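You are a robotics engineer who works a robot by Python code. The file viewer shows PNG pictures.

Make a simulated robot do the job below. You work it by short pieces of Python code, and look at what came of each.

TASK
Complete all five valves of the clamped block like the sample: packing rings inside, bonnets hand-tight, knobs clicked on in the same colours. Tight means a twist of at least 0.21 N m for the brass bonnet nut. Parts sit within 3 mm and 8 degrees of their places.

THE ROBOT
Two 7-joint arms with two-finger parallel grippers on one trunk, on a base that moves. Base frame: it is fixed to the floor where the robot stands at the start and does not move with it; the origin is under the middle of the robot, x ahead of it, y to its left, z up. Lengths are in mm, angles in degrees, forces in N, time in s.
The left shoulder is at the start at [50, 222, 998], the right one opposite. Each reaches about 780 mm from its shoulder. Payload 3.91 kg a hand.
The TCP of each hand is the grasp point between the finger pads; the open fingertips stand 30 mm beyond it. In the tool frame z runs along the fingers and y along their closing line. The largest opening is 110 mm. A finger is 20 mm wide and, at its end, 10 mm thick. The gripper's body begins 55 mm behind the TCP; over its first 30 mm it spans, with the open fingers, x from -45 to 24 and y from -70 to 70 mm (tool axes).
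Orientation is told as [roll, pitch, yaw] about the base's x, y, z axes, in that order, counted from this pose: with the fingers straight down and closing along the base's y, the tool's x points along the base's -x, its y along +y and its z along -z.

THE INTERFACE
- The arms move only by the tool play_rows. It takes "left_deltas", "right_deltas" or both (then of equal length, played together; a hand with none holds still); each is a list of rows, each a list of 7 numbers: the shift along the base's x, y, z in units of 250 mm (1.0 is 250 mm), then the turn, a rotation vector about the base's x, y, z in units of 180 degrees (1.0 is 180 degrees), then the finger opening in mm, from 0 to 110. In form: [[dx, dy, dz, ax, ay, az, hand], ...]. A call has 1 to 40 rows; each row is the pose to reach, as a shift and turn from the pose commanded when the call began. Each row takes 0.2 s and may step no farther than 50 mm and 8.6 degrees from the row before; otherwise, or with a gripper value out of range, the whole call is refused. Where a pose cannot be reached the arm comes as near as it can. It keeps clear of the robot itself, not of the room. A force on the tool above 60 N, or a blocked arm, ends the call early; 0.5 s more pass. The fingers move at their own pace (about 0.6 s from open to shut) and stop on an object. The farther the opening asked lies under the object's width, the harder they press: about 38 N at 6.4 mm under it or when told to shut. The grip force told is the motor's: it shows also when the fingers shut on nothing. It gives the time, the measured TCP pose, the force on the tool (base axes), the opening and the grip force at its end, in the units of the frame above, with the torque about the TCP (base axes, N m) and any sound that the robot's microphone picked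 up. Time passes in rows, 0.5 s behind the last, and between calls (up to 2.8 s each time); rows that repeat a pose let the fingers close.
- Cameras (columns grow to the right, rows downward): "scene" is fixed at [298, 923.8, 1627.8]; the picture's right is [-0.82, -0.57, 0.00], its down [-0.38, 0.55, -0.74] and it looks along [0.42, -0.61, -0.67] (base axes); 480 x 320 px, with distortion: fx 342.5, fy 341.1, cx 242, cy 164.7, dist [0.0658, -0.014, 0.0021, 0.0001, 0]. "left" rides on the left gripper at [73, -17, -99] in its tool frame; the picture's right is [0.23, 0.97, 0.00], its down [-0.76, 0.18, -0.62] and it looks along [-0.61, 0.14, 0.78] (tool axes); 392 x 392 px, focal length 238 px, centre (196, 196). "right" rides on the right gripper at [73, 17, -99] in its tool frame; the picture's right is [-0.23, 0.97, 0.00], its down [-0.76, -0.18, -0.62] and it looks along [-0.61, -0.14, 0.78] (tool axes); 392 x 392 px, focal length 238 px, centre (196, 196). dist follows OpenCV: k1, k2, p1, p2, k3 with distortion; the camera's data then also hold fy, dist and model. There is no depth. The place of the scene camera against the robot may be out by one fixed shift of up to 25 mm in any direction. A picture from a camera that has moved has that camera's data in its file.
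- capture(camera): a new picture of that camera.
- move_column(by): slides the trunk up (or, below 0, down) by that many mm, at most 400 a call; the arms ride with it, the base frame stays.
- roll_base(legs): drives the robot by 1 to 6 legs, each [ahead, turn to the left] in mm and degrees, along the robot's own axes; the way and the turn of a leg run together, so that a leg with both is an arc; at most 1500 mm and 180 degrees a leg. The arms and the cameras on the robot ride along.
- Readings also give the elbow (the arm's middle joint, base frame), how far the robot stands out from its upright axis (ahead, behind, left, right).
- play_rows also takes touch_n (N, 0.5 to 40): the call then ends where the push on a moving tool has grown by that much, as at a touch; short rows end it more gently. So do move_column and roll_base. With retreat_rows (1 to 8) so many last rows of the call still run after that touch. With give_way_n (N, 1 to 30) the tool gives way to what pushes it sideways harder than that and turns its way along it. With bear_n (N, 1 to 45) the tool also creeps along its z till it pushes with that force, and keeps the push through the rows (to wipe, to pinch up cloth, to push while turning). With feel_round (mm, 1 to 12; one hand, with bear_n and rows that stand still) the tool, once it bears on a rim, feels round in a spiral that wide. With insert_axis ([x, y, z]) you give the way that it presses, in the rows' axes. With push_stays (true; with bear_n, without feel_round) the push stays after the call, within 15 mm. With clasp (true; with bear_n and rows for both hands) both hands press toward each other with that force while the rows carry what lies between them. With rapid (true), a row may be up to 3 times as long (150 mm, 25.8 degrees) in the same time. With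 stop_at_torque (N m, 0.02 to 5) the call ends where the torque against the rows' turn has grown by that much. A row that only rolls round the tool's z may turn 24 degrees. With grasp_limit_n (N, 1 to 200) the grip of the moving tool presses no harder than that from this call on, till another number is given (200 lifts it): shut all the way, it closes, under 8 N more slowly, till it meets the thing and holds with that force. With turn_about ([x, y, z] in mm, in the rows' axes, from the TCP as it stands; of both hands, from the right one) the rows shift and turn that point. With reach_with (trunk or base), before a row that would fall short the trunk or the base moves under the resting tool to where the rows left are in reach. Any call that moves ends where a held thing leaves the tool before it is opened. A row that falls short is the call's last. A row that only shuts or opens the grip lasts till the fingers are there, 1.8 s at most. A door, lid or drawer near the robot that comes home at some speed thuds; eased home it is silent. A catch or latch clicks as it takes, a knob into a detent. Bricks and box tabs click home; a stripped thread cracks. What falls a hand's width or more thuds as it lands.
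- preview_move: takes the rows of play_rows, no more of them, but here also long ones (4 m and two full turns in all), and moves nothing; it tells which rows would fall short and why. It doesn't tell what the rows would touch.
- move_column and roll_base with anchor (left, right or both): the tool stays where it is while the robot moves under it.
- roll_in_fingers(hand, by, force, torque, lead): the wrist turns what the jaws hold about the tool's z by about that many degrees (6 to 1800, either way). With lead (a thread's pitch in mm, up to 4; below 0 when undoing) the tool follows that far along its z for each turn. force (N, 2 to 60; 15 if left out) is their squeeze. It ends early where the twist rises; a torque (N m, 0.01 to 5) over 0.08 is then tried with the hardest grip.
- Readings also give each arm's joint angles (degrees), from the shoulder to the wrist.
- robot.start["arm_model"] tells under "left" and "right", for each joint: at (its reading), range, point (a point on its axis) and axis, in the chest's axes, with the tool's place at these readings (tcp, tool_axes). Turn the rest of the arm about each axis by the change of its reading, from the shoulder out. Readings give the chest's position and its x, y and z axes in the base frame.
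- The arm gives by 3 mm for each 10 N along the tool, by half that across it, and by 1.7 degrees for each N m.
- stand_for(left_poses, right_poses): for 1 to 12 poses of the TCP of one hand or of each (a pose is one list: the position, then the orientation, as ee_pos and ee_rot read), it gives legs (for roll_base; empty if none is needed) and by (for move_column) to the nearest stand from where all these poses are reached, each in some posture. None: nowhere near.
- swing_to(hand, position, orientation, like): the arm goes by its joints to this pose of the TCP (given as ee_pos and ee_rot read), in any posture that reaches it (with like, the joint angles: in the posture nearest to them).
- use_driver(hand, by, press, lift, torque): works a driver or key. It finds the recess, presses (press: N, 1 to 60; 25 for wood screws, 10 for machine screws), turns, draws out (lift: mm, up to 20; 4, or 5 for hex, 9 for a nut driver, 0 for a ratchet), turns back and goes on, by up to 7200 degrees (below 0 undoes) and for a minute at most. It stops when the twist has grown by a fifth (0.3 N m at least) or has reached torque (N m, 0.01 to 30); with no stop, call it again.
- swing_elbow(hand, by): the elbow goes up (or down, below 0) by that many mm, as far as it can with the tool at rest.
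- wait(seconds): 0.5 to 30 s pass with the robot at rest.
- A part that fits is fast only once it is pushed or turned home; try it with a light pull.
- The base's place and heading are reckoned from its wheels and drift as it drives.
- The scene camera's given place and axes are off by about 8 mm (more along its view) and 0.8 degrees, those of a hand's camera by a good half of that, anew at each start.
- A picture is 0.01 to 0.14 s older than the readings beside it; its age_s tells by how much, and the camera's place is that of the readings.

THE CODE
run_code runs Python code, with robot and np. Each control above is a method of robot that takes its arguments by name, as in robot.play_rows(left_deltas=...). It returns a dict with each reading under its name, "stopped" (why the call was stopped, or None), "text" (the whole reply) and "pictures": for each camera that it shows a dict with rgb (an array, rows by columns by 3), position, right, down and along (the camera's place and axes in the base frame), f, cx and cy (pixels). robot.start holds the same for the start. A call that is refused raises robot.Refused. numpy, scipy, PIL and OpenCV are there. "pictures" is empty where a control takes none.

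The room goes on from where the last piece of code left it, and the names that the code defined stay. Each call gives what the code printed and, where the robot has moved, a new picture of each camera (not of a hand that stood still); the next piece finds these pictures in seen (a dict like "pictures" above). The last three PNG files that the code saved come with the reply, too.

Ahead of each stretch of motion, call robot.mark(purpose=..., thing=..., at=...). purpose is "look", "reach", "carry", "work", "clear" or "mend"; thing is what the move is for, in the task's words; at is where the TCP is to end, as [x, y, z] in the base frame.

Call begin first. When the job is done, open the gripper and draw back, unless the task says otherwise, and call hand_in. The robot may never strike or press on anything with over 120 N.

Request:
begin()

```text
The code runs in /workdir/runs/start0.
time_s: 0.0
left_ee_pos: [401.9, 411.4, 1172.9]
left_ee_rot: [0.0, 0.0, 0.0]
left_wrist_force: [0.0, 0.5, -0.5]
left_torque: [0.0, 0.0, 0.01]
left_finger_gap: 110.3
left_gripper_force: 0.1
left_joint angles: [-19.0, 145.0, 26.8, 53.3, 135.8, -115.2, -2.9]
left_elbow: [148.2, 387.6, 1225.8]
right_ee_pos: [340.8, -17.6, 1220.0]
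right_ee_rot: [0.2, -0.1, 0.1]
right_wrist_force: [-0.5, 0.1, -0.6]
right_torque: [-0.01, 0.0, 0.01]
right_finger_gap: 110.1
right_gripper_force: 0.0
right_joint angles: [158.0, 0.0, -119.5, 51.9, -21.1, 115.2, -130.7]
right_elbow: [166.9, -204.1, 1271.0]
trunk travel left (down, up): [-240.0, 243.0]
robot x, y, heading: [1.3, 0.3, -0.2]
stands out: [446.0, 293.0, 482.0, 293.0]
chest position: [0.4, -0.0, 997.5]
chest axes: [[1.0, 0.0, 0.0], [0.0, 1.0, 0.0], [0.0, 0.0, 1.0]]
at 0 s; pictures: scene, right, left
```

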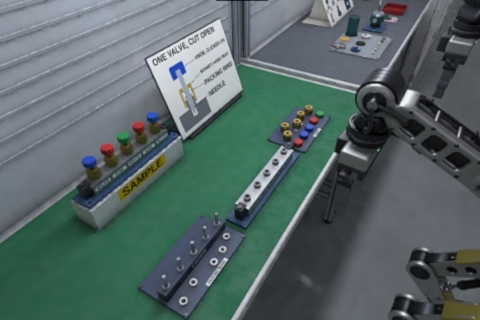

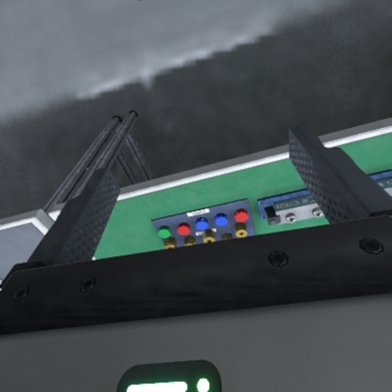

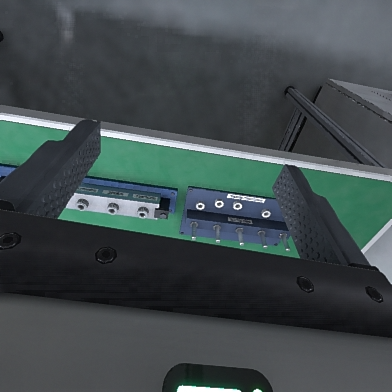

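```python
from PIL import Image
import cv2, json
S=robot.start
print(S.keys())
for k,p in S['pictures'].items():
    print(k,{a:(b if a!='rgb' else b.shape) for a,b in p.items()})
print(json.dumps(S['arm_model'],default=str)[:4000])
def up(rgb,box=None,s=3,name='a.png'):
    im=Image.fromarray(rgb)
    if box: im=im.crop(box)
    im=im.resize((int(im.width*s),int(im.height*s)),Image.LANCZOS); im.save(name); return im
up(S['pictures']['scene']['rgb'],None,3,'scene.png')
up(S['pictures']['scene']['rgb'],(135,10,255,150),8,'card.png')
up(S['pictures']['scene']['rgb'],(60,100,200,235),8,'sample.png')
```

```text
dict_keys(['stopped', 'text', 'time_s', 'left_ee_pos', 'left_ee_rot', 'left_wrist_force', 'left_torque', 'left_finger_gap', 'left_gripper_force', 'left_joint angles', 'left_elbow', 'right_ee_pos', 'right_ee_rot', 'right_wrist_force', 'right_torque', 'right_finger_gap', 'right_gripper_force', 'right_joint angles', 'right_elbow', 'trunk travel left (down, up)', 'robot x, y, heading', 'stands out', 'chest position', 'chest axes', 'pictures', 'arm_model'])
scene {'position': array([ 298. ,  923.8, 1627.8]), 'right': array([-0.8249, -0.5653,  0.    ]), 'down': array([-0.3793,  0.5534, -0.7415]), 'along': array([ 0.4192, -0.6117, -0.6709]), 'f': 342.5, 'cx': 242.0, 'cy': 164.7, 'fy': 341.1, 'dist': array([ 0.0658, -0.014 ,  0.0021,  0.0001,  0.    ]), 'model': 'radial', 'age_s': 0.023, 'rgb': (320, 480, 3)}
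right {'position': array([ 267.5,   -1.6, 1319.1]), 'right': array([0.2286, 0.9736, 0.0029]), 'down': array([ 0.7611, -0.1805,  0.6229]), 'along': array([ 0.607 , -0.1401, -0.7822]), 'f': 237.6, 'cx': 196.0, 'cy': 196.0, 'age_s': 0.044, 'rgb': (392, 392, 3)}
left {'position': array([ 328.6,  393.9, 1271.2]), 'right': array([-0.228 ,  0.9736,  0.0011]), 'down': array([0.7605, 0.1774, 0.6247]), 'along': array([ 0.608 ,  0.1433, -0.7809]), 'f': 237.6, 'cx': 196.0, 'cy': 196.0, 'age_s': 0.045, 'rgb': (392, 392, 3)}
{"left": {"at": [-18.97, 145.02, 26.78, 53.35, 135.84, -115.17, -2.86], "range": [[-66.0, 170.0], [-23.0, 147.0], [-147.0, 147.0], [2.0, 144.0], [-164.0, 164.0], [-115.0, 115.0], [-172.0, 172.0]], "point": [[50.0, 157.8, 0.0], [50.0, 222.2, 0.0], [73.8, 273.4, 69.2], [147.8, 385.5, 229.7], [224.3, 403.3, 281.9], [401.3, 412.3, 365.3], [401.3, 412.3, 310.3]], "axis": [[0.0, -1.0, 0.0], [0.9457, 0.0, -0.325], [-0.2663, -0.5733, -0.7749], [0.2598, 0.7315, -0.6304], [-0.9037, -0.046, -0.4258], [0.0508, -0.9987, 0.0001], [-0.0005, 0.0001, 1.0]], "slides": [false, false, false, false, false, false, false], "tcp": [401.4, 412.3, 175.3], "tool_axes": [[-1.0, -0.0009, -0.0005], [-0.0009, 1.0, -0.0001], [0.0005, -0.0001, -1.0]]}, "right": {"at": [158.05, 0.03, -119.48, 51.89, -21.07, 115.16, -130.69], "range": [[-66.0, 170.0], [-23.0, 147.0], [-147.0, 147.0], [2.0, 144.0], [-164.0, 164.0], [-115.0, 115.0], [-172.0, 172.0]], "point": [[50.0, -157.8, 0.0], [50.0, -222.2, 0.0], [83.4, -222.3, 82.8], [170.4, -205.0, 272.4], [225.0, -152.6, 328.7], [340.5, -18.6, 412.5], [340.6, -18.4, 357.5]], "axis": [[0.0, -1.0, 0.0], [0.9275, 0.0, -0.3738], [0.3738, -0.0005, 0.9275], [-0.8073, 0.4921, 0.3257], [0.59, 0.6846, 0.428], [-0.7578, 0.6525, 0.0008], [0.0014, 0.0029, -1.0]], "slides":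 [false, false, false, false, false, false, false], "tcp": [340.8, -18.0, 222.5], "tool_axes": [[-1.0, 0.0008, -0.0014], [0.0008, 1.0, 0.0029], [0.0014, 0.0029, -1.0]]}}
at 0 s; pictures: scene.png, card.png, sample.png
```

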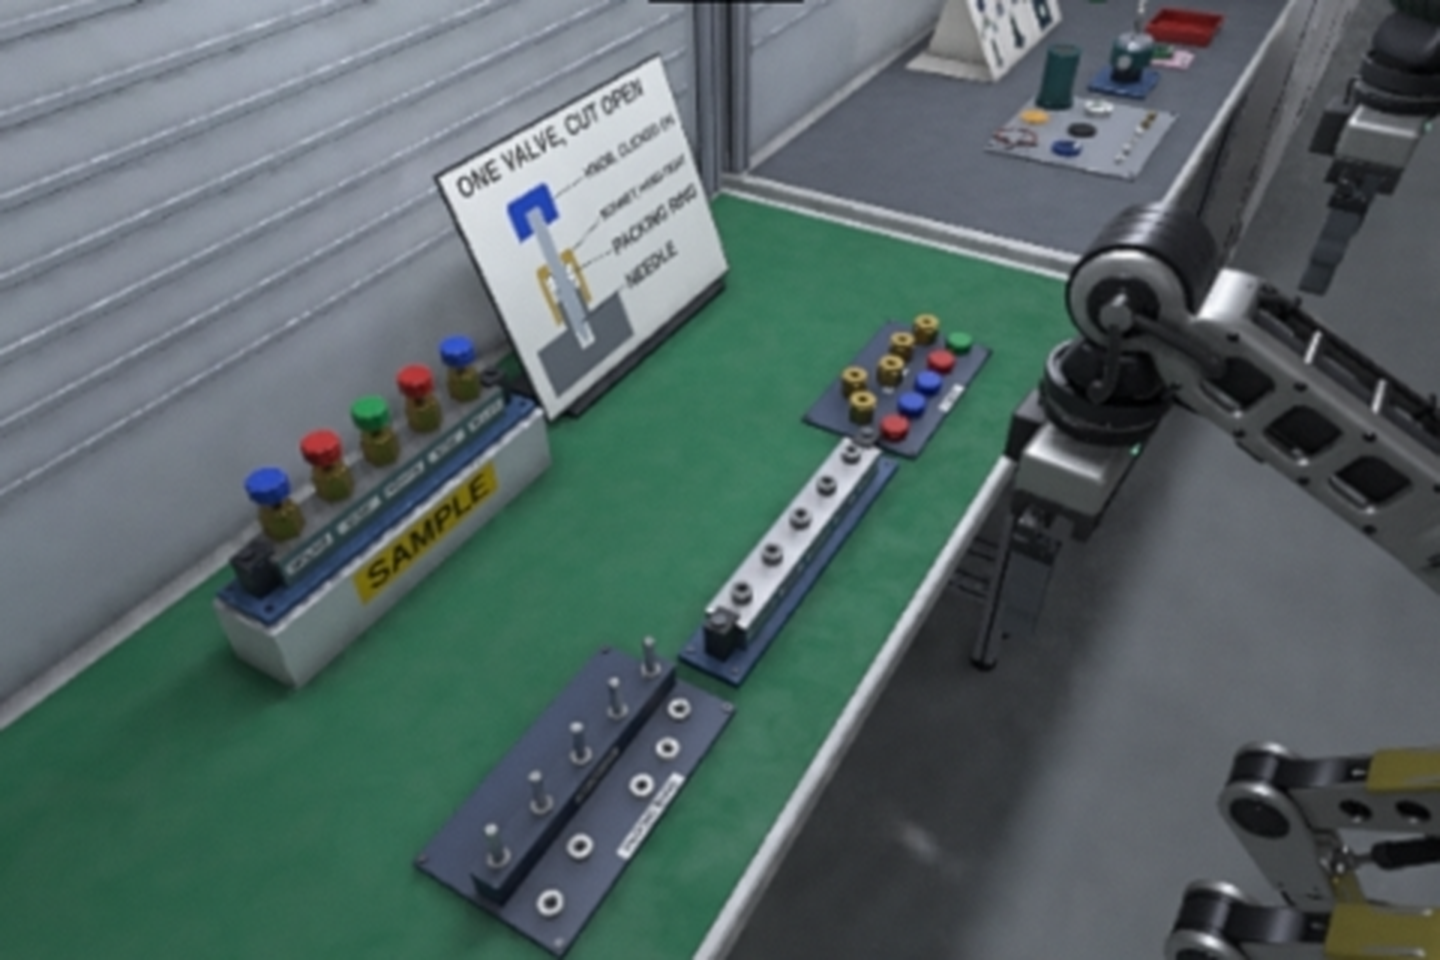

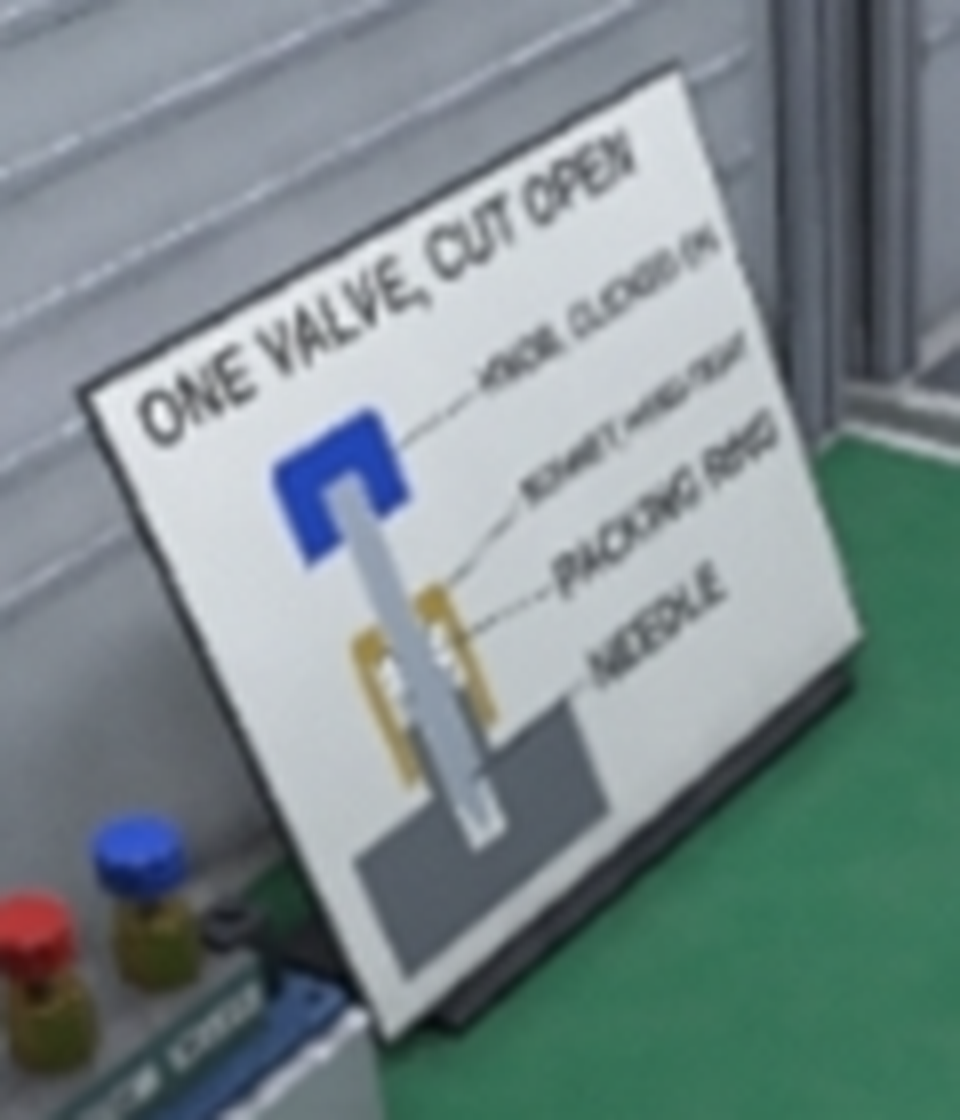

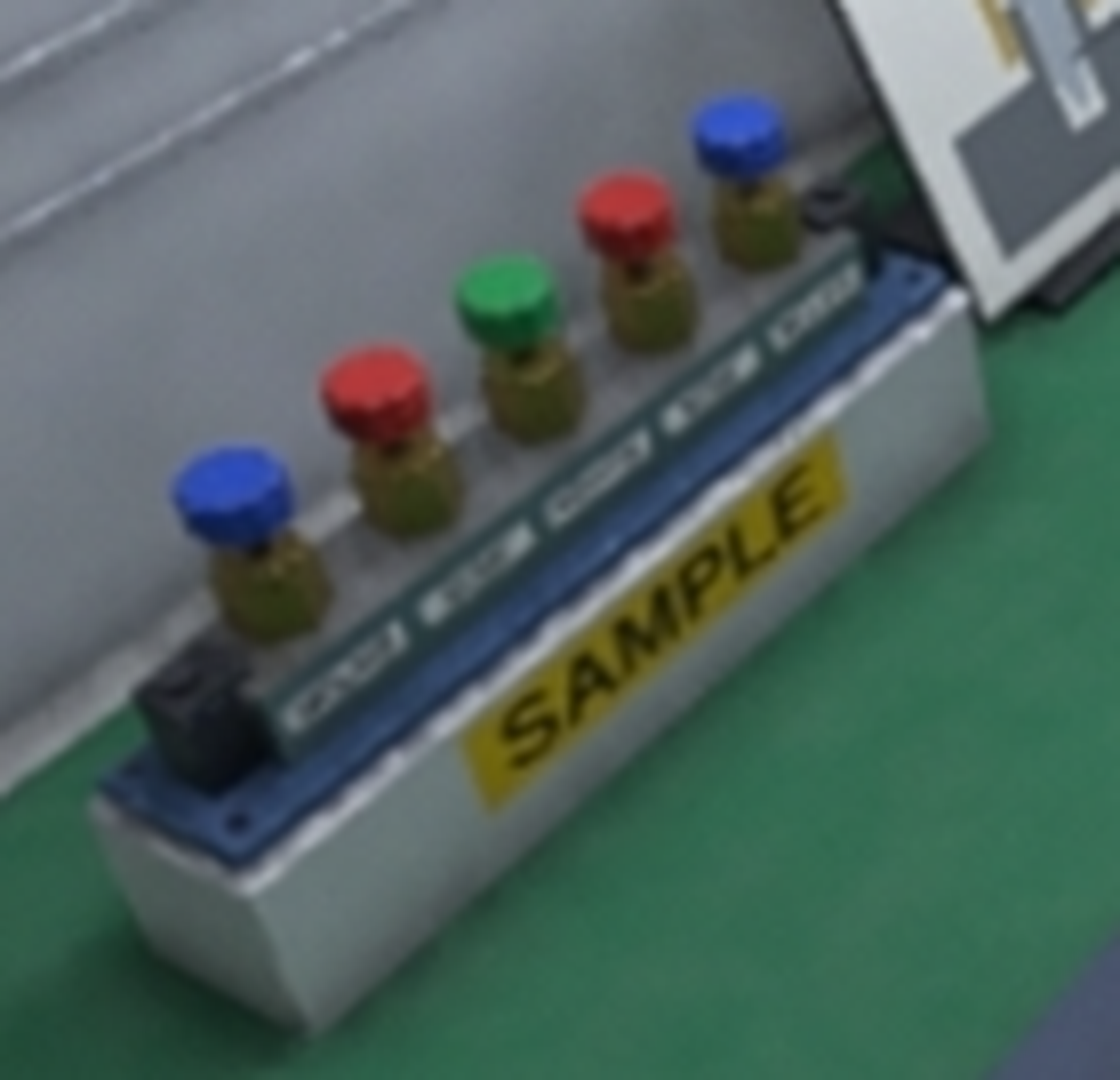

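```python
def cap(cam,n=1):
    ps=[robot.capture(camera=cam)['pictures'][cam] for i in range(n)]
    p=dict(ps[-1]); p['rgb']=np.clip(np.mean([q['rgb'].astype(float) for q in ps],0)+.5,0,255).astype(np.uint8); return p
sc=cap('scene',8); L0=cap('left',6); R0=cap('right',6)
r=robot.capture(camera='scene'); print(r['text'])
up(sc['rgb'],(130,195,260,320),9,'a.png')
up(sc['rgb'],(215,95,340,235),8,'b.png')
a=up(L0['rgb'],(40,160,320,270),5,'c.png'); b=up(R0['rgb'],(130,170,392,260),5,'d.png')
im=Image.new('RGB',(1400,1000)); im.paste(a,(0,0)); im.paste(b,(0,550)); im.save('c.png')
import os; os.remove('d.png')
```

```text
taken
at 0 s; pictures: a.png, b.png, c.png
```

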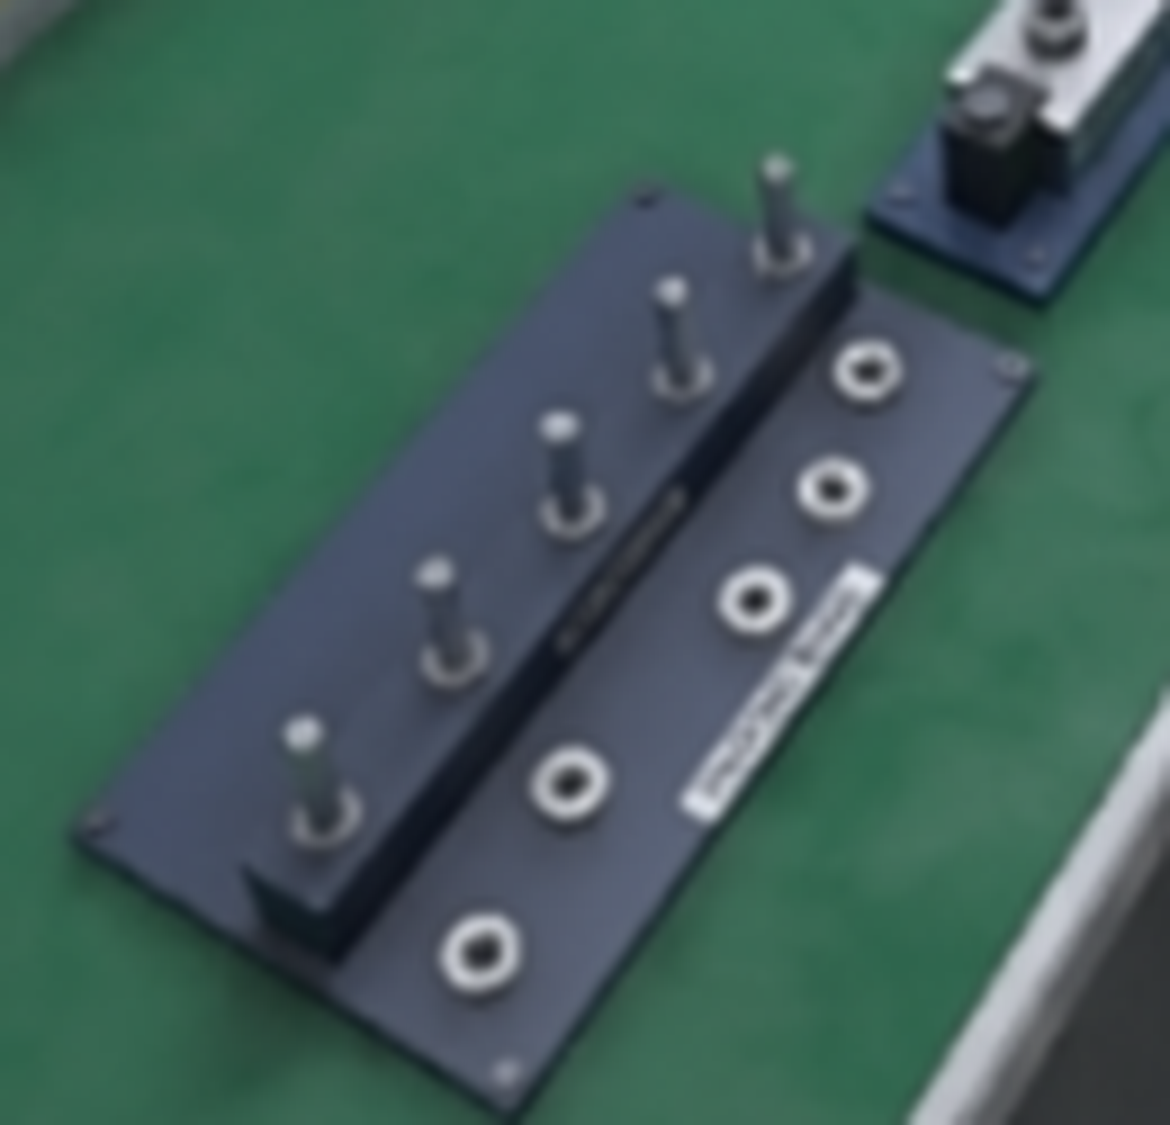

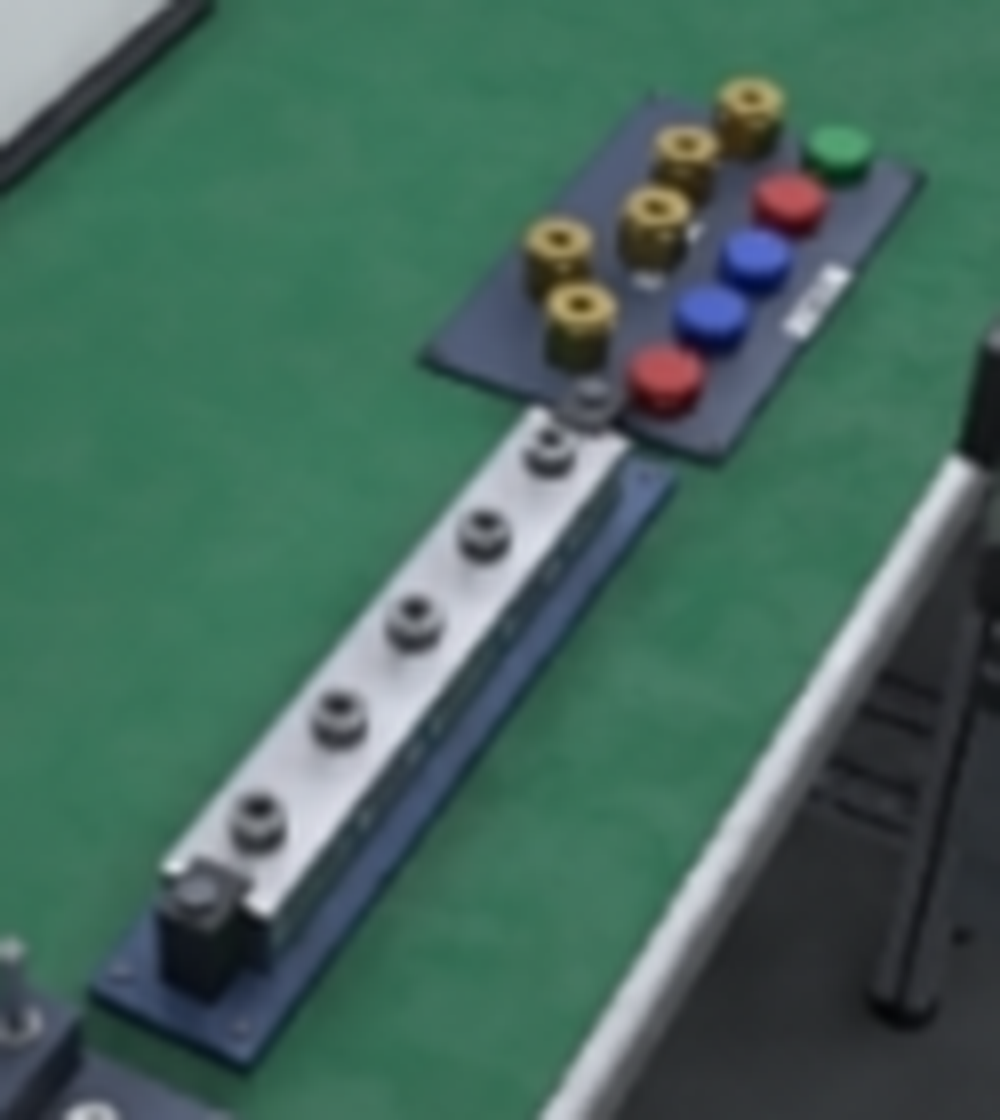

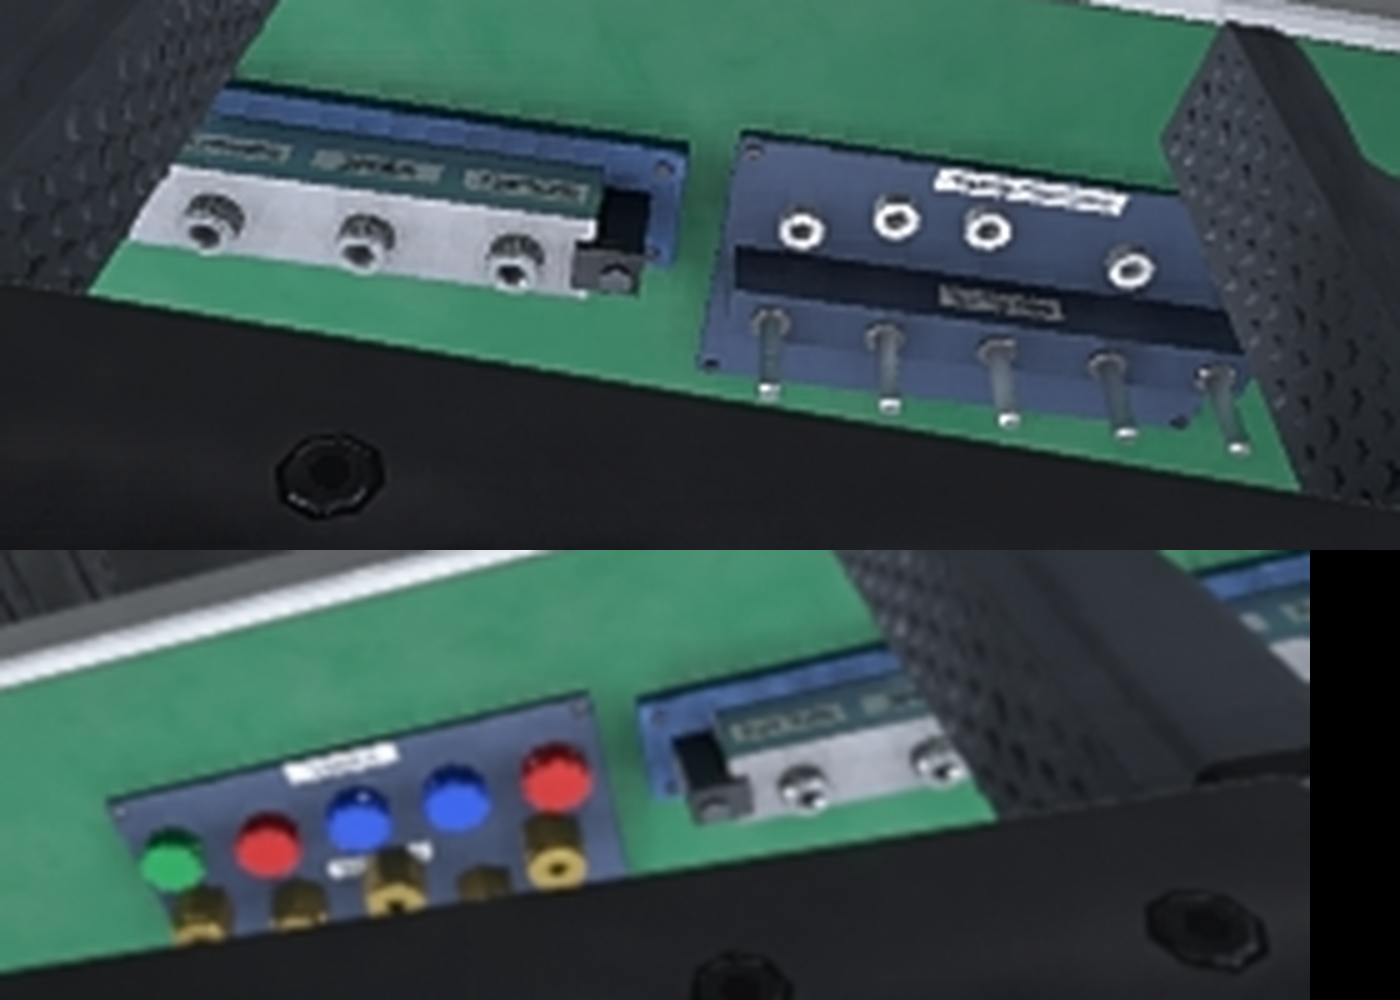

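```python
from scipy.spatial.transform import Rotation as Rot
from scipy.optimize import least_squares
np.set_printoptions(precision=2,suppress=True,linewidth=160)
def ray(p,u,v):
    fy=p.get('fy',p['f'])
    x=(u-p['cx'])/p['f']; y=(v-p['cy'])/fy
    if 'dist' in p and p['dist'] is not None:
        K=np.array([[p['f'],0,p['cx']],[0,fy,p['cy']],[0,0,1.]])
        x,y=cv2.undistortPoints(np.array([[[u,v]]],float),K,np.array(p['dist'],float))[0,0]
    d=np.array(p['along'])+x*np.array(p['right'])+y*np.array(p['down'])
    return np.array(p['position'],float),d/np.linalg.norm(d)
def proj(p,X):
    X=np.asarray(X,float); d=X-np.array(p['position'])
    z=d@np.array(p['along']); x=d@np.array(p['right'])/z; y=d@np.array(p['down'])/z
    if 'dist' in p and p['dist'] is not None:
        k1,k2,p1,p2,k3=p['dist']; r2=x*x+y*y; g=1+k1*r2+k2*r2*r2+k3*r2**3
        x,y=x*g+2*p1*x*y+p2*(r2+2*x*x), y*g+p1*(r2+2*y*y)+2*p2*x*y
    return np.stack([p['cx']+p['f']*x,p['cy']+p.get('fy',p['f'])*y],-1)
def onz(p,u,v,z):
    o,d=ray(p,u,v); return o+d*(z-o[2])/d[2]
def tri(*obs):
    A=np.zeros((3,3));b=np.zeros(3);rs=[ray(*o) for o in obs]
    for o,d in rs:
        M=np.eye(3)-np.outer(d,d);A+=M;b+=M@o
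    X=np.linalg.solve(A,b); return X,[round(float(np.linalg.norm(np.cross(X-o,d))),1) for o,d in rs]
A=lambda x,y:(sc,130+x/9-.5,195+y/9-.5)
B=lambda x,y:(sc,215+x/8-.5,95+y/8-.5)
CL=lambda x,y:(L0,40+x/5-.5,160+y/5-.5)
CR=lambda x,y:(R0,130+x/5-.5,170+(y-550)/5-.5)
for n,o in dict(ring1=(A(867,371),CL(802,231)),ring2=(A(832,489),CL(897,219)),ring3=(A(755,600),CL(988,231)),ring4=(A(570,783),CL(1130,270)),
  n1=(A(776,166),CL(769,390)),n2=(A(671,291),CL(890,405)),n3=(A(560,426),CL(1009,420)),n4=(A(434,572),CL(1126,433)),n5=(A(303,733),CL(1239,448)),
  nb1=(A(782,250),CL(770,322)),nb3=(A(572,510),CL(998,352)),
  b1=(B(258,808),CL(512,274)),b2=(B(339,704),CL(361,253)),b3=(B(414,609),CL(206,236)),b4=(B(484,521),CR(945,770)),b5=(B(549,439),CR(808,797)),
  scr=(A(1011,367),CL(753,151)),scr2=(A(646,196),CL(711,364)),
  kr=(B(666,372),CR(556,785)),kb=(B(711,311),CR(456,805)),kb2=(B(755,255),CR(358,825)),kr2=(B(790,198),CR(268,851)),kg=(B(837,150),CR(172,866)),
  bo1=(B(580,304),CR(558,868)),bo3=(B(656,207),CR(396,906))).items():
    print(n,*tri(*o))
```

```text
ring1 [656.18 484.77 868.75] [9.0, 9.0]
ring2 [640.33 523.78 868.26] [8.9, 8.9]
ring3 [636.8  564.97 868.71] [9.5, 9.5]
ring4 [644.01 635.87 868.7 ] [9.8, 9.8]
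n1 [690.3  478.1  933.91] [8.5, 8.5]
n2 [687.91 530.05 933.27] [9.0, 9.0]
n3 [684.45 582.01 933.71] [9.6, 9.6]
n4 [682.07 634.46 933.11] [9.3, 9.3]
n5 [678.44 686.04 933.82] [10.1, 10.1]
nb1 [690.86 478.13 894.04] [8.3, 8.3]
nb3 [684.55 582.78 894.43] [9.2, 9.2]
b1 [666.23 366.6  916.1 ] [8.3, 8.3]
b2 [669.36 307.19 916.39] [7.4, 7.4]
b3 [671.88 249.4  918.69] [7.4, 7.4]
b4 [680.47 188.54 917.32] [10.0, 10.0]
b5 [684.43 128.48 916.74] [9.8, 9.8]
scr [624.33 455.03 860.66] [8.4, 8.4]
scr2 [758.56 463.92 860.2 ] [9.4, 9.4]
kr [684.54  17.51 880.56] [10.5, 10.5]
kb [687.78 -33.56 880.57] [9.7, 9.7]
kb2 [690.82 -84.98 880.14] [9.6, 9.6]
kr2 [ 696.77 -134.3   882.06] [9.6, 9.6]
kg [ 696.63 -186.63  881.13] [10.0, 10.0]
bo1 [731.64  11.19 893.8 ] [9.6, 9.6]
bo3 [738.74 -75.05 895.22] [10.2, 10.2]
at 0 s; pictures: none, as the robot has not moved
```

```python
up(L0['rgb'],None,3,'a.png'); up(R0['rgb'],None,3,'b.png')
for z in (850,860):
    print(z,[onz(L0,u,v,z) for u,v in [(10,107),(130,126),(250,148),(380,171)]],[onz(R0,u,v,z) for u,v in [(130,186),(200,169),(280,148),(380,124)]])
lp=[[690,478,930,0,0,4],[678,686,990,0,0,4],[640,690,890,0,0,4],[666,367,1010,0,0,4],[684,128,1010,0,0,4],[684,128,940,0,0,4]]
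rp=[[760,-170,900,0,0,4],[697,-187,890,0,0,4],[666,367,1020,0,0,4],[666,367,940,0,0,4],[684,128,940,0,0,4]]
r=robot.stand_for(left_poses=lp,right_poses=rp); print(r['text'])
```

```text
850 [array([536.6 , 109.73, 850.  ]), array([523.78, 315.61, 850.  ]), array([515.57, 546.59, 850.  ]), array([503.61, 831.45, 850.  ])] [array([ 563.99, -235.19,  850.  ]), array([555.89, -58.36, 850.  ]), array([543.71, 122.82, 850.  ]), array([535.48, 322.15, 850.  ])]
860 [array([531.66, 116.47, 860.  ]), array([519.14, 317.47, 860.  ]), array([511.13, 542.96, 860.  ]), array([499.45, 821.06, 860.  ])] [array([ 557.67, -230.21,  860.  ]), array([549.74, -57.15, 860.  ]), array([537.82, 120.17, 860.  ]), array([529.77, 315.25, 860.  ])]
legs: [[0.0, 31.0], [437.3, 0.0], [0.0, -31.0]]
by: 100.0
at 0 s; pictures: scene, a.png, b.png
```

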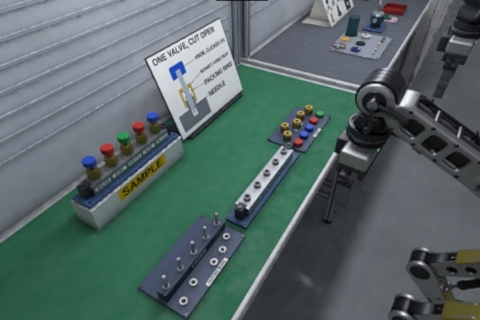

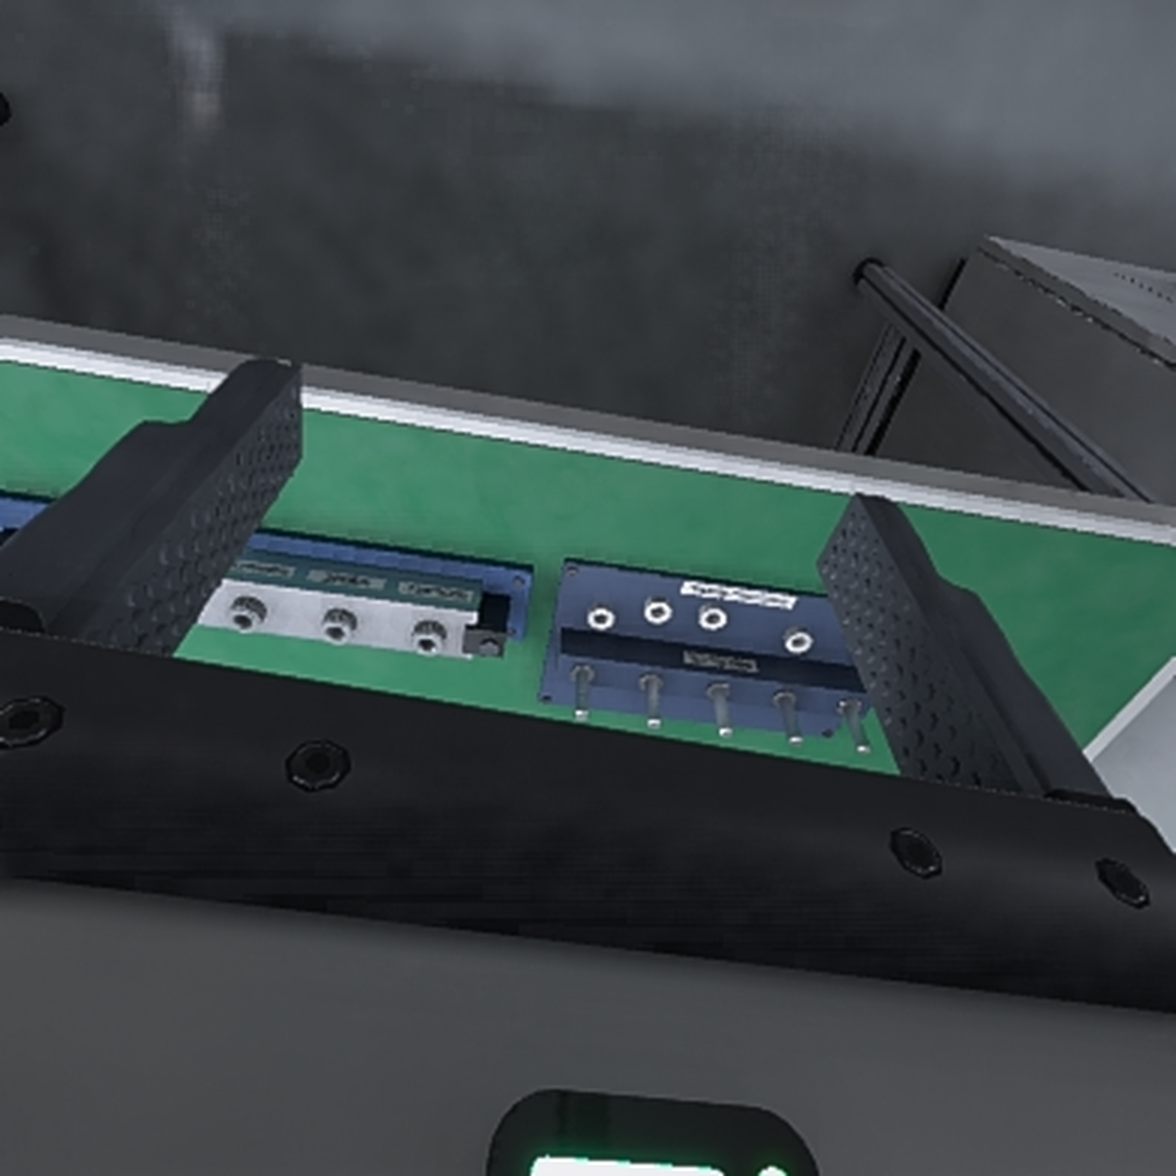

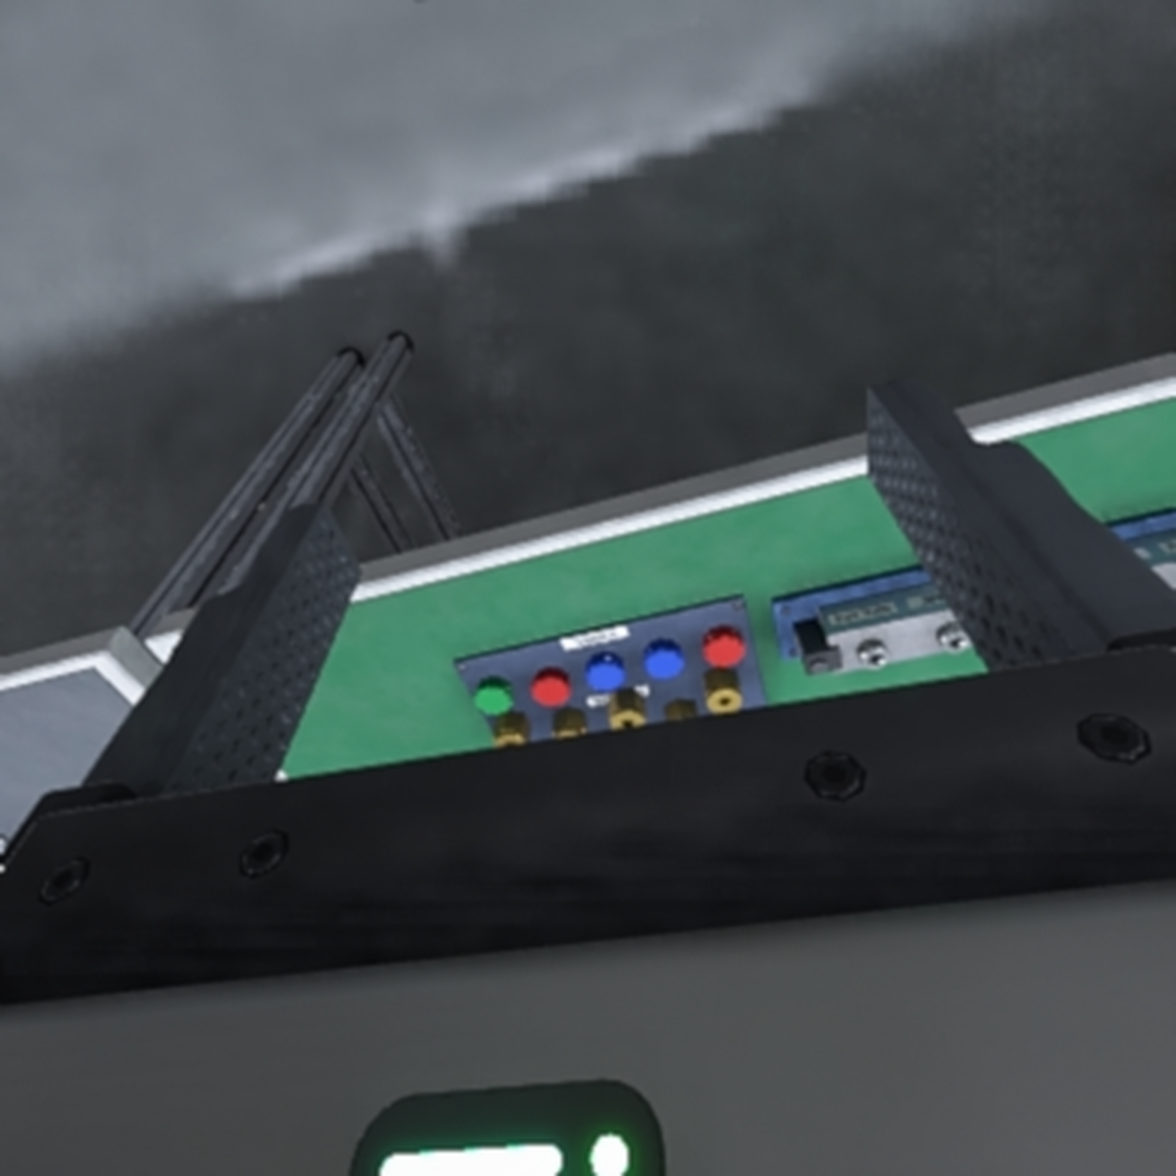

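```python
AM=S['arm_model']
def fk(h,q):
    m=AM[h]; R=np.eye(3); t=np.zeros(3); pts=[]
    for i in range(7):
        a=np.array(m['axis'][i]); a=a/np.linalg.norm(a); p=np.array(m['point'][i])
        pts.append(R@p+t)
        Ri=Rot.from_rotvec(a*np.radians(q[i]-m['at'][i])).as_matrix()
        t=t+R@(p-Ri@p); R=R@Ri
    return R@np.array(m['tcp'])+t, R@np.array(m['tool_axes']).T, np.array(pts)
R0m=np.diag([-1.,1,-1])
def Rof(rpy): return Rot.from_euler('xyz',rpy,degrees=True).as_matrix()@R0m
def ik(h,P,Rt,q0):
    rg=np.array(AM[h]['range']); mid=rg.mean(1); half=(rg[:,1]-rg[:,0])/2
    def f(q):
        p,R,_=fk(h,q); return np.r_[p-P,300*Rot.from_matrix(R@Rt.T).as_rotvec(),0.6*((q-mid)/half)**3,0.002*(q-q0)]
    s=least_squares(f,np.clip(q0,rg[:,0]+.5,rg[:,1]-.5),bounds=(rg[:,0],rg[:,1]))
    return s.x,np.linalg.norm(s.fun[:6])
for xb,yb,zc in [(230,235,1150),(280,235,1150),(280,235,1220),(330,235,1150)]:
    print('stand',xb,yb,zc)
    Rb=Rot.from_euler('z',3.5,degrees=True).as_matrix()
    for h,ps in (('left',lp),('right',rp)):
        q=np.array(AM[h]['at'])
        for p in ps:
            P=Rb.T@(np.array(p[:3])-[xb,yb,zc]); q,e=ik(h,P,Rb.T@Rof(p[3:]),q)
            print(' ',h,p[:3],q.round(0),round(e,1),(Rb@fk(h,q)[2][3]+[xb,yb,zc]).round(0))
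```

```text
stand 230 235 1150
  left [690, 478, 930] [-64. 144.  46.  95. 111. -62.  46.] 0.0 [ 485.  638. 1247.]
  left [678, 686, 990] [-49. 126.  31.  81. 118. -72.  11.] 0.0 [ 401.  703. 1258.]
  left [640, 690, 890] [-53. 123.  21.  89. 114. -56.  14.] 0.0 [ 398.  714. 1236.]
  left [666, 367, 1010] [-66. 147.  69. 102. 108. -78.  64.] 17.0 [ 497.  621. 1249.]
  left [684, 128, 1010] [-66. 147.  75. 113. 107. -62.  77.] 205.7 [ 497.  620. 1251.]
  left [684, 128, 940] [-66. 147.  67. 116. 103. -54.  78.] 218.1 [ 497.  621. 1248.]
  right [760, -170, 900] [  87.   59.  -97.   69.  -88.   80. -171.] 0.0 [ 479. -217. 1138.]
  right [697, -187, 890] [  79.   72.  -89.   85.  -93.   80. -167.] 0.0 [ 420. -253. 1129.]
  right [666, 367, 1020] [ 104.   -8.  -98.   65.  -74.   87. -109.] 0.0 [ 574.   94. 1217.]
  right [666, 367, 940] [  93.   -8.  -99.   66.  -83.   83. -107.] 0.0 [ 581.   93. 1164.]
  right [684, 128, 940] [  96.   36. -101.  100.  -87.   81. -117.] 0.0 [ 554. -127. 1172.]
stand 280 235 1150
  left [690, 478, 930] [-58. 139.  42. 108. 107. -60.  53.] 0.0 [ 512.  657. 1260.]
  left [678, 686, 990] [-36. 118.  23.  94. 112. -73.  16.] 0.0 [ 403.  724. 1258.]
  left [640, 690, 890] [-42. 114.  13. 101. 104. -57.  19.] 0.0 [ 399.  734. 1232.]
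  left [666, 367, 1010] [-63. 147.  68. 111. 109. -77.  72.] 0.0 [ 542.  621. 1261.]
  left [684, 128, 1010] [-66. 147.  77. 118. 107. -63.  83.] 192.2 [ 547.  620. 1252.]
  left [684, 128, 940] [-66. 147.  68. 121. 102. -55.  83.] 204.8 [ 547.  621. 1249.]
  right [760, -170, 900] [  86.   69.  -96.   85.  -90.   80. -165.] 0.0 [ 486. -246. 1140.]
  right [697, -187, 890] [  72.   81.  -83.   98.  -94.   80. -163.] 0.0 [ 425. -270. 1132.]
  right [666, 367, 1020] [106.  -6. -97.  78. -72.  85. -99.] 0.0 [ 623.   82. 1229.]
  right [666, 367, 940] [  95.   -6. -100.   79.  -83.   81.  -97.] 0.0 [ 633.   83. 1173.]
  right [684, 128, 940] [  97.   39. -102.  112.  -88.   81. -108.] 0.0 [ 595. -143. 1174.]
stand 280 235 1220
  left [690, 478, 930] [-66. 144.  37. 105. 102. -49.  56.] 0.0 [ 539.  639. 1306.]
  left [678, 686, 990] [-46. 120.  21.  94. 111. -61.  16.] 0.0 [ 425.  722. 1314.]
  left [640, 690, 890] [-57. 121.  14.  96. 107. -43.  19.] 0.0 [ 442.  722. 1288.]
  left [666, 367, 1010] [-66. 147.  59. 114. 102. -65.  73.] 13.3 [ 548.  622. 1316.]
  left [684, 128, 1010] [-66. 147.  68. 121. 102. -55.  83.] 204.8 [ 547.  621. 1319.]
  left [684, 128, 940] [-66. 147.  60. 123.  97. -48.  84.] 225.9 [ 548.  622. 1316.]
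  right [760, -170, 900] [  76.   66.  -95.   80.  -93.   71. -165.] 0.0 [ 496. -238. 1184.]
  right [697, -187, 890] [  63.   77.  -84.   93.  -98.   70. -163.] 0.0 [ 438. -264. 1182.]
  right [666, 367, 1020] [ 96.  -6. -98.  79. -83.  82. -97.] 0.0 [ 633.   82. 1246.]
  right [666, 367, 940] [  84.   -6. -100.   76.  -94.   79.  -97.] 0.0 [ 632.   86. 1186.]
  right [684, 128, 940] [  85.   39. -102.  110.  -99.   77. -108.] 0.0 [ 597. -139. 1195.]
stand 330 235 1150
  left [690, 478, 930] [-53. 135.  38. 120. 102. -58.  61.] 0.0 [ 538.  673. 1268.]
  left [678, 686, 990] [-19. 110.  10. 106. 107. -76.  19.] 0.0 [ 402.  740. 1245.]
  left [640, 690, 890] [-17. 100.  -4. 111.  91. -67.  22.] 0.0 [ 381.  755. 1190.]
  left [666, 367, 1010] [-54. 147.  61. 122. 113. -69.  77.] 0.0 [ 570.  622. 1295.]
  left [684, 128, 1010] [-66. 147.  79. 124. 107. -64.  88.] 182.6 [ 596.  620. 1252.]
  left [684, 128, 940] [-66. 147.  69. 126. 101. -56.  89.] 195.4 [ 597.  621. 1249.]
  right [760, -170, 900] [  83.   78.  -93.   98.  -93.   80. -160.] 0.0 [ 492. -265. 1139.]
  right [697, -187, 890] [  58.   90.  -71.  109.  -95.   77. -161.] 0.0 [ 431. -280. 1145.]
  right [666, 367, 1020] [108.  -5. -96.  88. -72.  83. -89.] 0.0 [ 671.   80. 1239.]
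  right [666, 367, 940] [  97.   -6. -100.   89.  -83.   79.  -87.] 0.0 [ 683.   83. 1180.]
  right [684, 128, 940] [  97.   42. -102.  124.  -89.   81.  -99.] 0.0 [ 638. -153. 1176.]
at 0 s; pictures: none, as the robot has not moved
```

```python
rng=np.random.default_rng(0)
xb,yb,zc=270,240,1180
Rb=Rot.from_euler('z',3.5,degrees=True).as_matrix()
for h,p in (('left',[666,367,960,0,0,4]),('right',[684,128,960,0,0,4])):
    P=Rb.T@(np.array(p[:3])-[xb,yb,zc]); sols=[]
    rg=np.array(AM[h]['range'])
    for i in range(40):
        q,e=ik(h,P,Rb.T@Rof(p[3:]),rng.uniform(rg[:,0],rg[:,1])*.8)
        if e<.5 and all(np.abs(q-s).max()>25 for s in sols): sols.append(q)
    for q in sols: print(h,q.round(0),(Rb@fk(h,q)[2][3]+[xb,yb,zc]).round(0))
```

```text
left [  96.   33. -103.  109.   92.  -79.   75.] [ 555.  628. 1202.]
left [  94.   34. -101.  109.  -89.   81. -105.] [ 555.  630. 1194.]
right [  96.   40. -103.  110.  -89.   80. -110.] [ 585. -138. 1200.]
right [ 93.  40. -99. 110.  89. -82.  70.] [ 584. -140. 1189.]
right [-66. 147.  55. 110. 103. -63.  67.] [ 583. -112. 1275.]
right [ -66.  147.   55.  110.  -77.   63. -113.] [ 583. -112. 1275.]
at 0 s; pictures: none, as the robot has not moved
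```

```python
robot.mark(purpose='reach',thing='clamped block',at=[646,670,1323])
r=robot.move_column(by=150); print(r['text'])
r=robot.roll_base(legs=[[0,41.2],[357,0],[0,-37.5]]); print(r['text'])
```

```text
time_s: 2.4
left_ee_pos: [401.0, 412.9, 1322.5]
left_ee_rot: [0.0, 0.0, 0.1]
left_wrist_force: [0.2, -0.3, -0.5]
left_torque: [-0.02, 0.04, 0.02]
left_finger_gap: 110.3
left_gripper_force: 0.0
left_joint angles: [-18.8, 145.0, 26.4, 53.6, 136.1, -115.0, -2.8]
left_elbow: [145.2, 381.2, 1376.3]
right_ee_pos: [341.3, -18.3, 1368.7]
right_ee_rot: [0.2, -0.1, 0.1]
right_wrist_force: [-0.3, 0.5, 0.3]
right_torque: [0.01, 0.0, -0.03]
right_finger_gap: 110.1
right_gripper_force: 0.1
right_joint angles: [158.0, 0.2, -119.3, 52.3, -21.2, 115.0, -130.5]
right_elbow: [171.2, -204.5, 1418.8]
trunk travel left (down, up): [-390.0, 93.0]
robot x, y, heading: [1.3, 0.3, -0.2]
stands out: [446.0, 293.0, 483.0, 293.0]
chest position: [0.8, 0.6, 1147.8]
chest axes: [[1.0, 0.0, -0.0002], [0.0, 1.0, -0.0001], [0.0002, 0.0001, 1.0]]
time_s: 8.5
left_ee_pos: [642.1, 676.7, 1323.1]
left_ee_rot: [0.0, 0.0, 4.0]
left_wrist_force: [0.5, 0.7, 0.3]
left_torque: [-0.01, -0.04, 0.02]
left_finger_gap: 110.3
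left_gripper_force: 0.1
left_joint angles: [-19.1, 145.2, 26.5, 53.0, 136.0, -115.2, -3.1]
left_elbow: [391.3, 632.5, 1377.9]
right_ee_pos: [611.3, 242.7, 1370.8]
right_ee_rot: [0.2, -0.2, 3.8]
right_wrist_force: [0.7, -0.1, 0.6]
right_torque: [0.0, -0.01, 0.02]
right_finger_gap: 110.1
right_gripper_force: 0.0
right_joint angles: [157.9, 0.0, -119.2, 51.6, -21.3, 115.3, -130.6]
right_elbow: [453.6, 46.0, 1422.0]
trunk travel left (down, up): [-390.0, 93.0]
robot x, y, heading: [271.8, 233.9, 3.9]
stands out: [447.0, 293.0, 483.0, 293.0]
chest position: [269.9, 236.9, 1148.3]
chest axes: [[0.9978, 0.0663, 0.0], [-0.0663, 0.9978, -0.0001], [0.0, 0.0001, 1.0]]
at 8 s; pictures: scene, right, left
```

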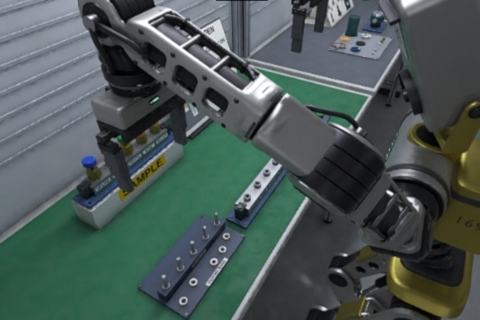

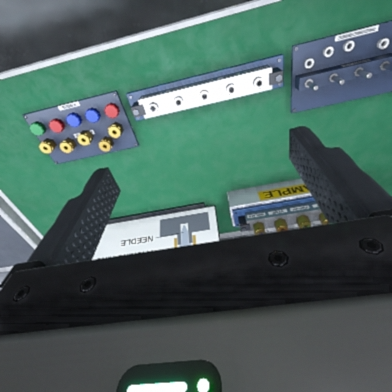

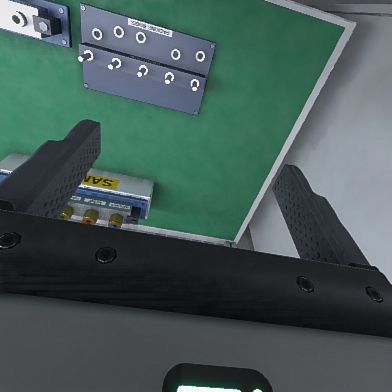

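```python
L1=cap('left',8); R1=cap('right',8)
for p in (L1,R1): print({a:b for a,b in p.items() if a!='rgb'})
up(L1['rgb'],(0,0,230,125),6,'a.png'); up(R1['rgb'],(190,20,392,125),7,'b.png'); up(R1['rgb'],(15,70,215,170),7,'c.png')
st=r
```

```text
{'position': array([ 571.2,  654.3, 1421.5]), 'right': array([-0.29,  0.96,  0.  ]), 'down': array([0.75, 0.23, 0.62]), 'along': array([ 0.6 ,  0.18, -0.78]), 'f': 237.6, 'cx': 196.0, 'cy': 196.0, 'age_s': 0.032}
{'position': array([ 537. ,  254.6, 1468.7]), 'right': array([0.16, 0.99, 0.  ]), 'down': array([ 0.77, -0.13,  0.62]), 'along': array([ 0.62, -0.1 , -0.78]), 'f': 237.6, 'cx': 196.0, 'cy': 196.0, 'age_s': 0.031}
at 8 s; pictures: a.png, b.png, c.png
```

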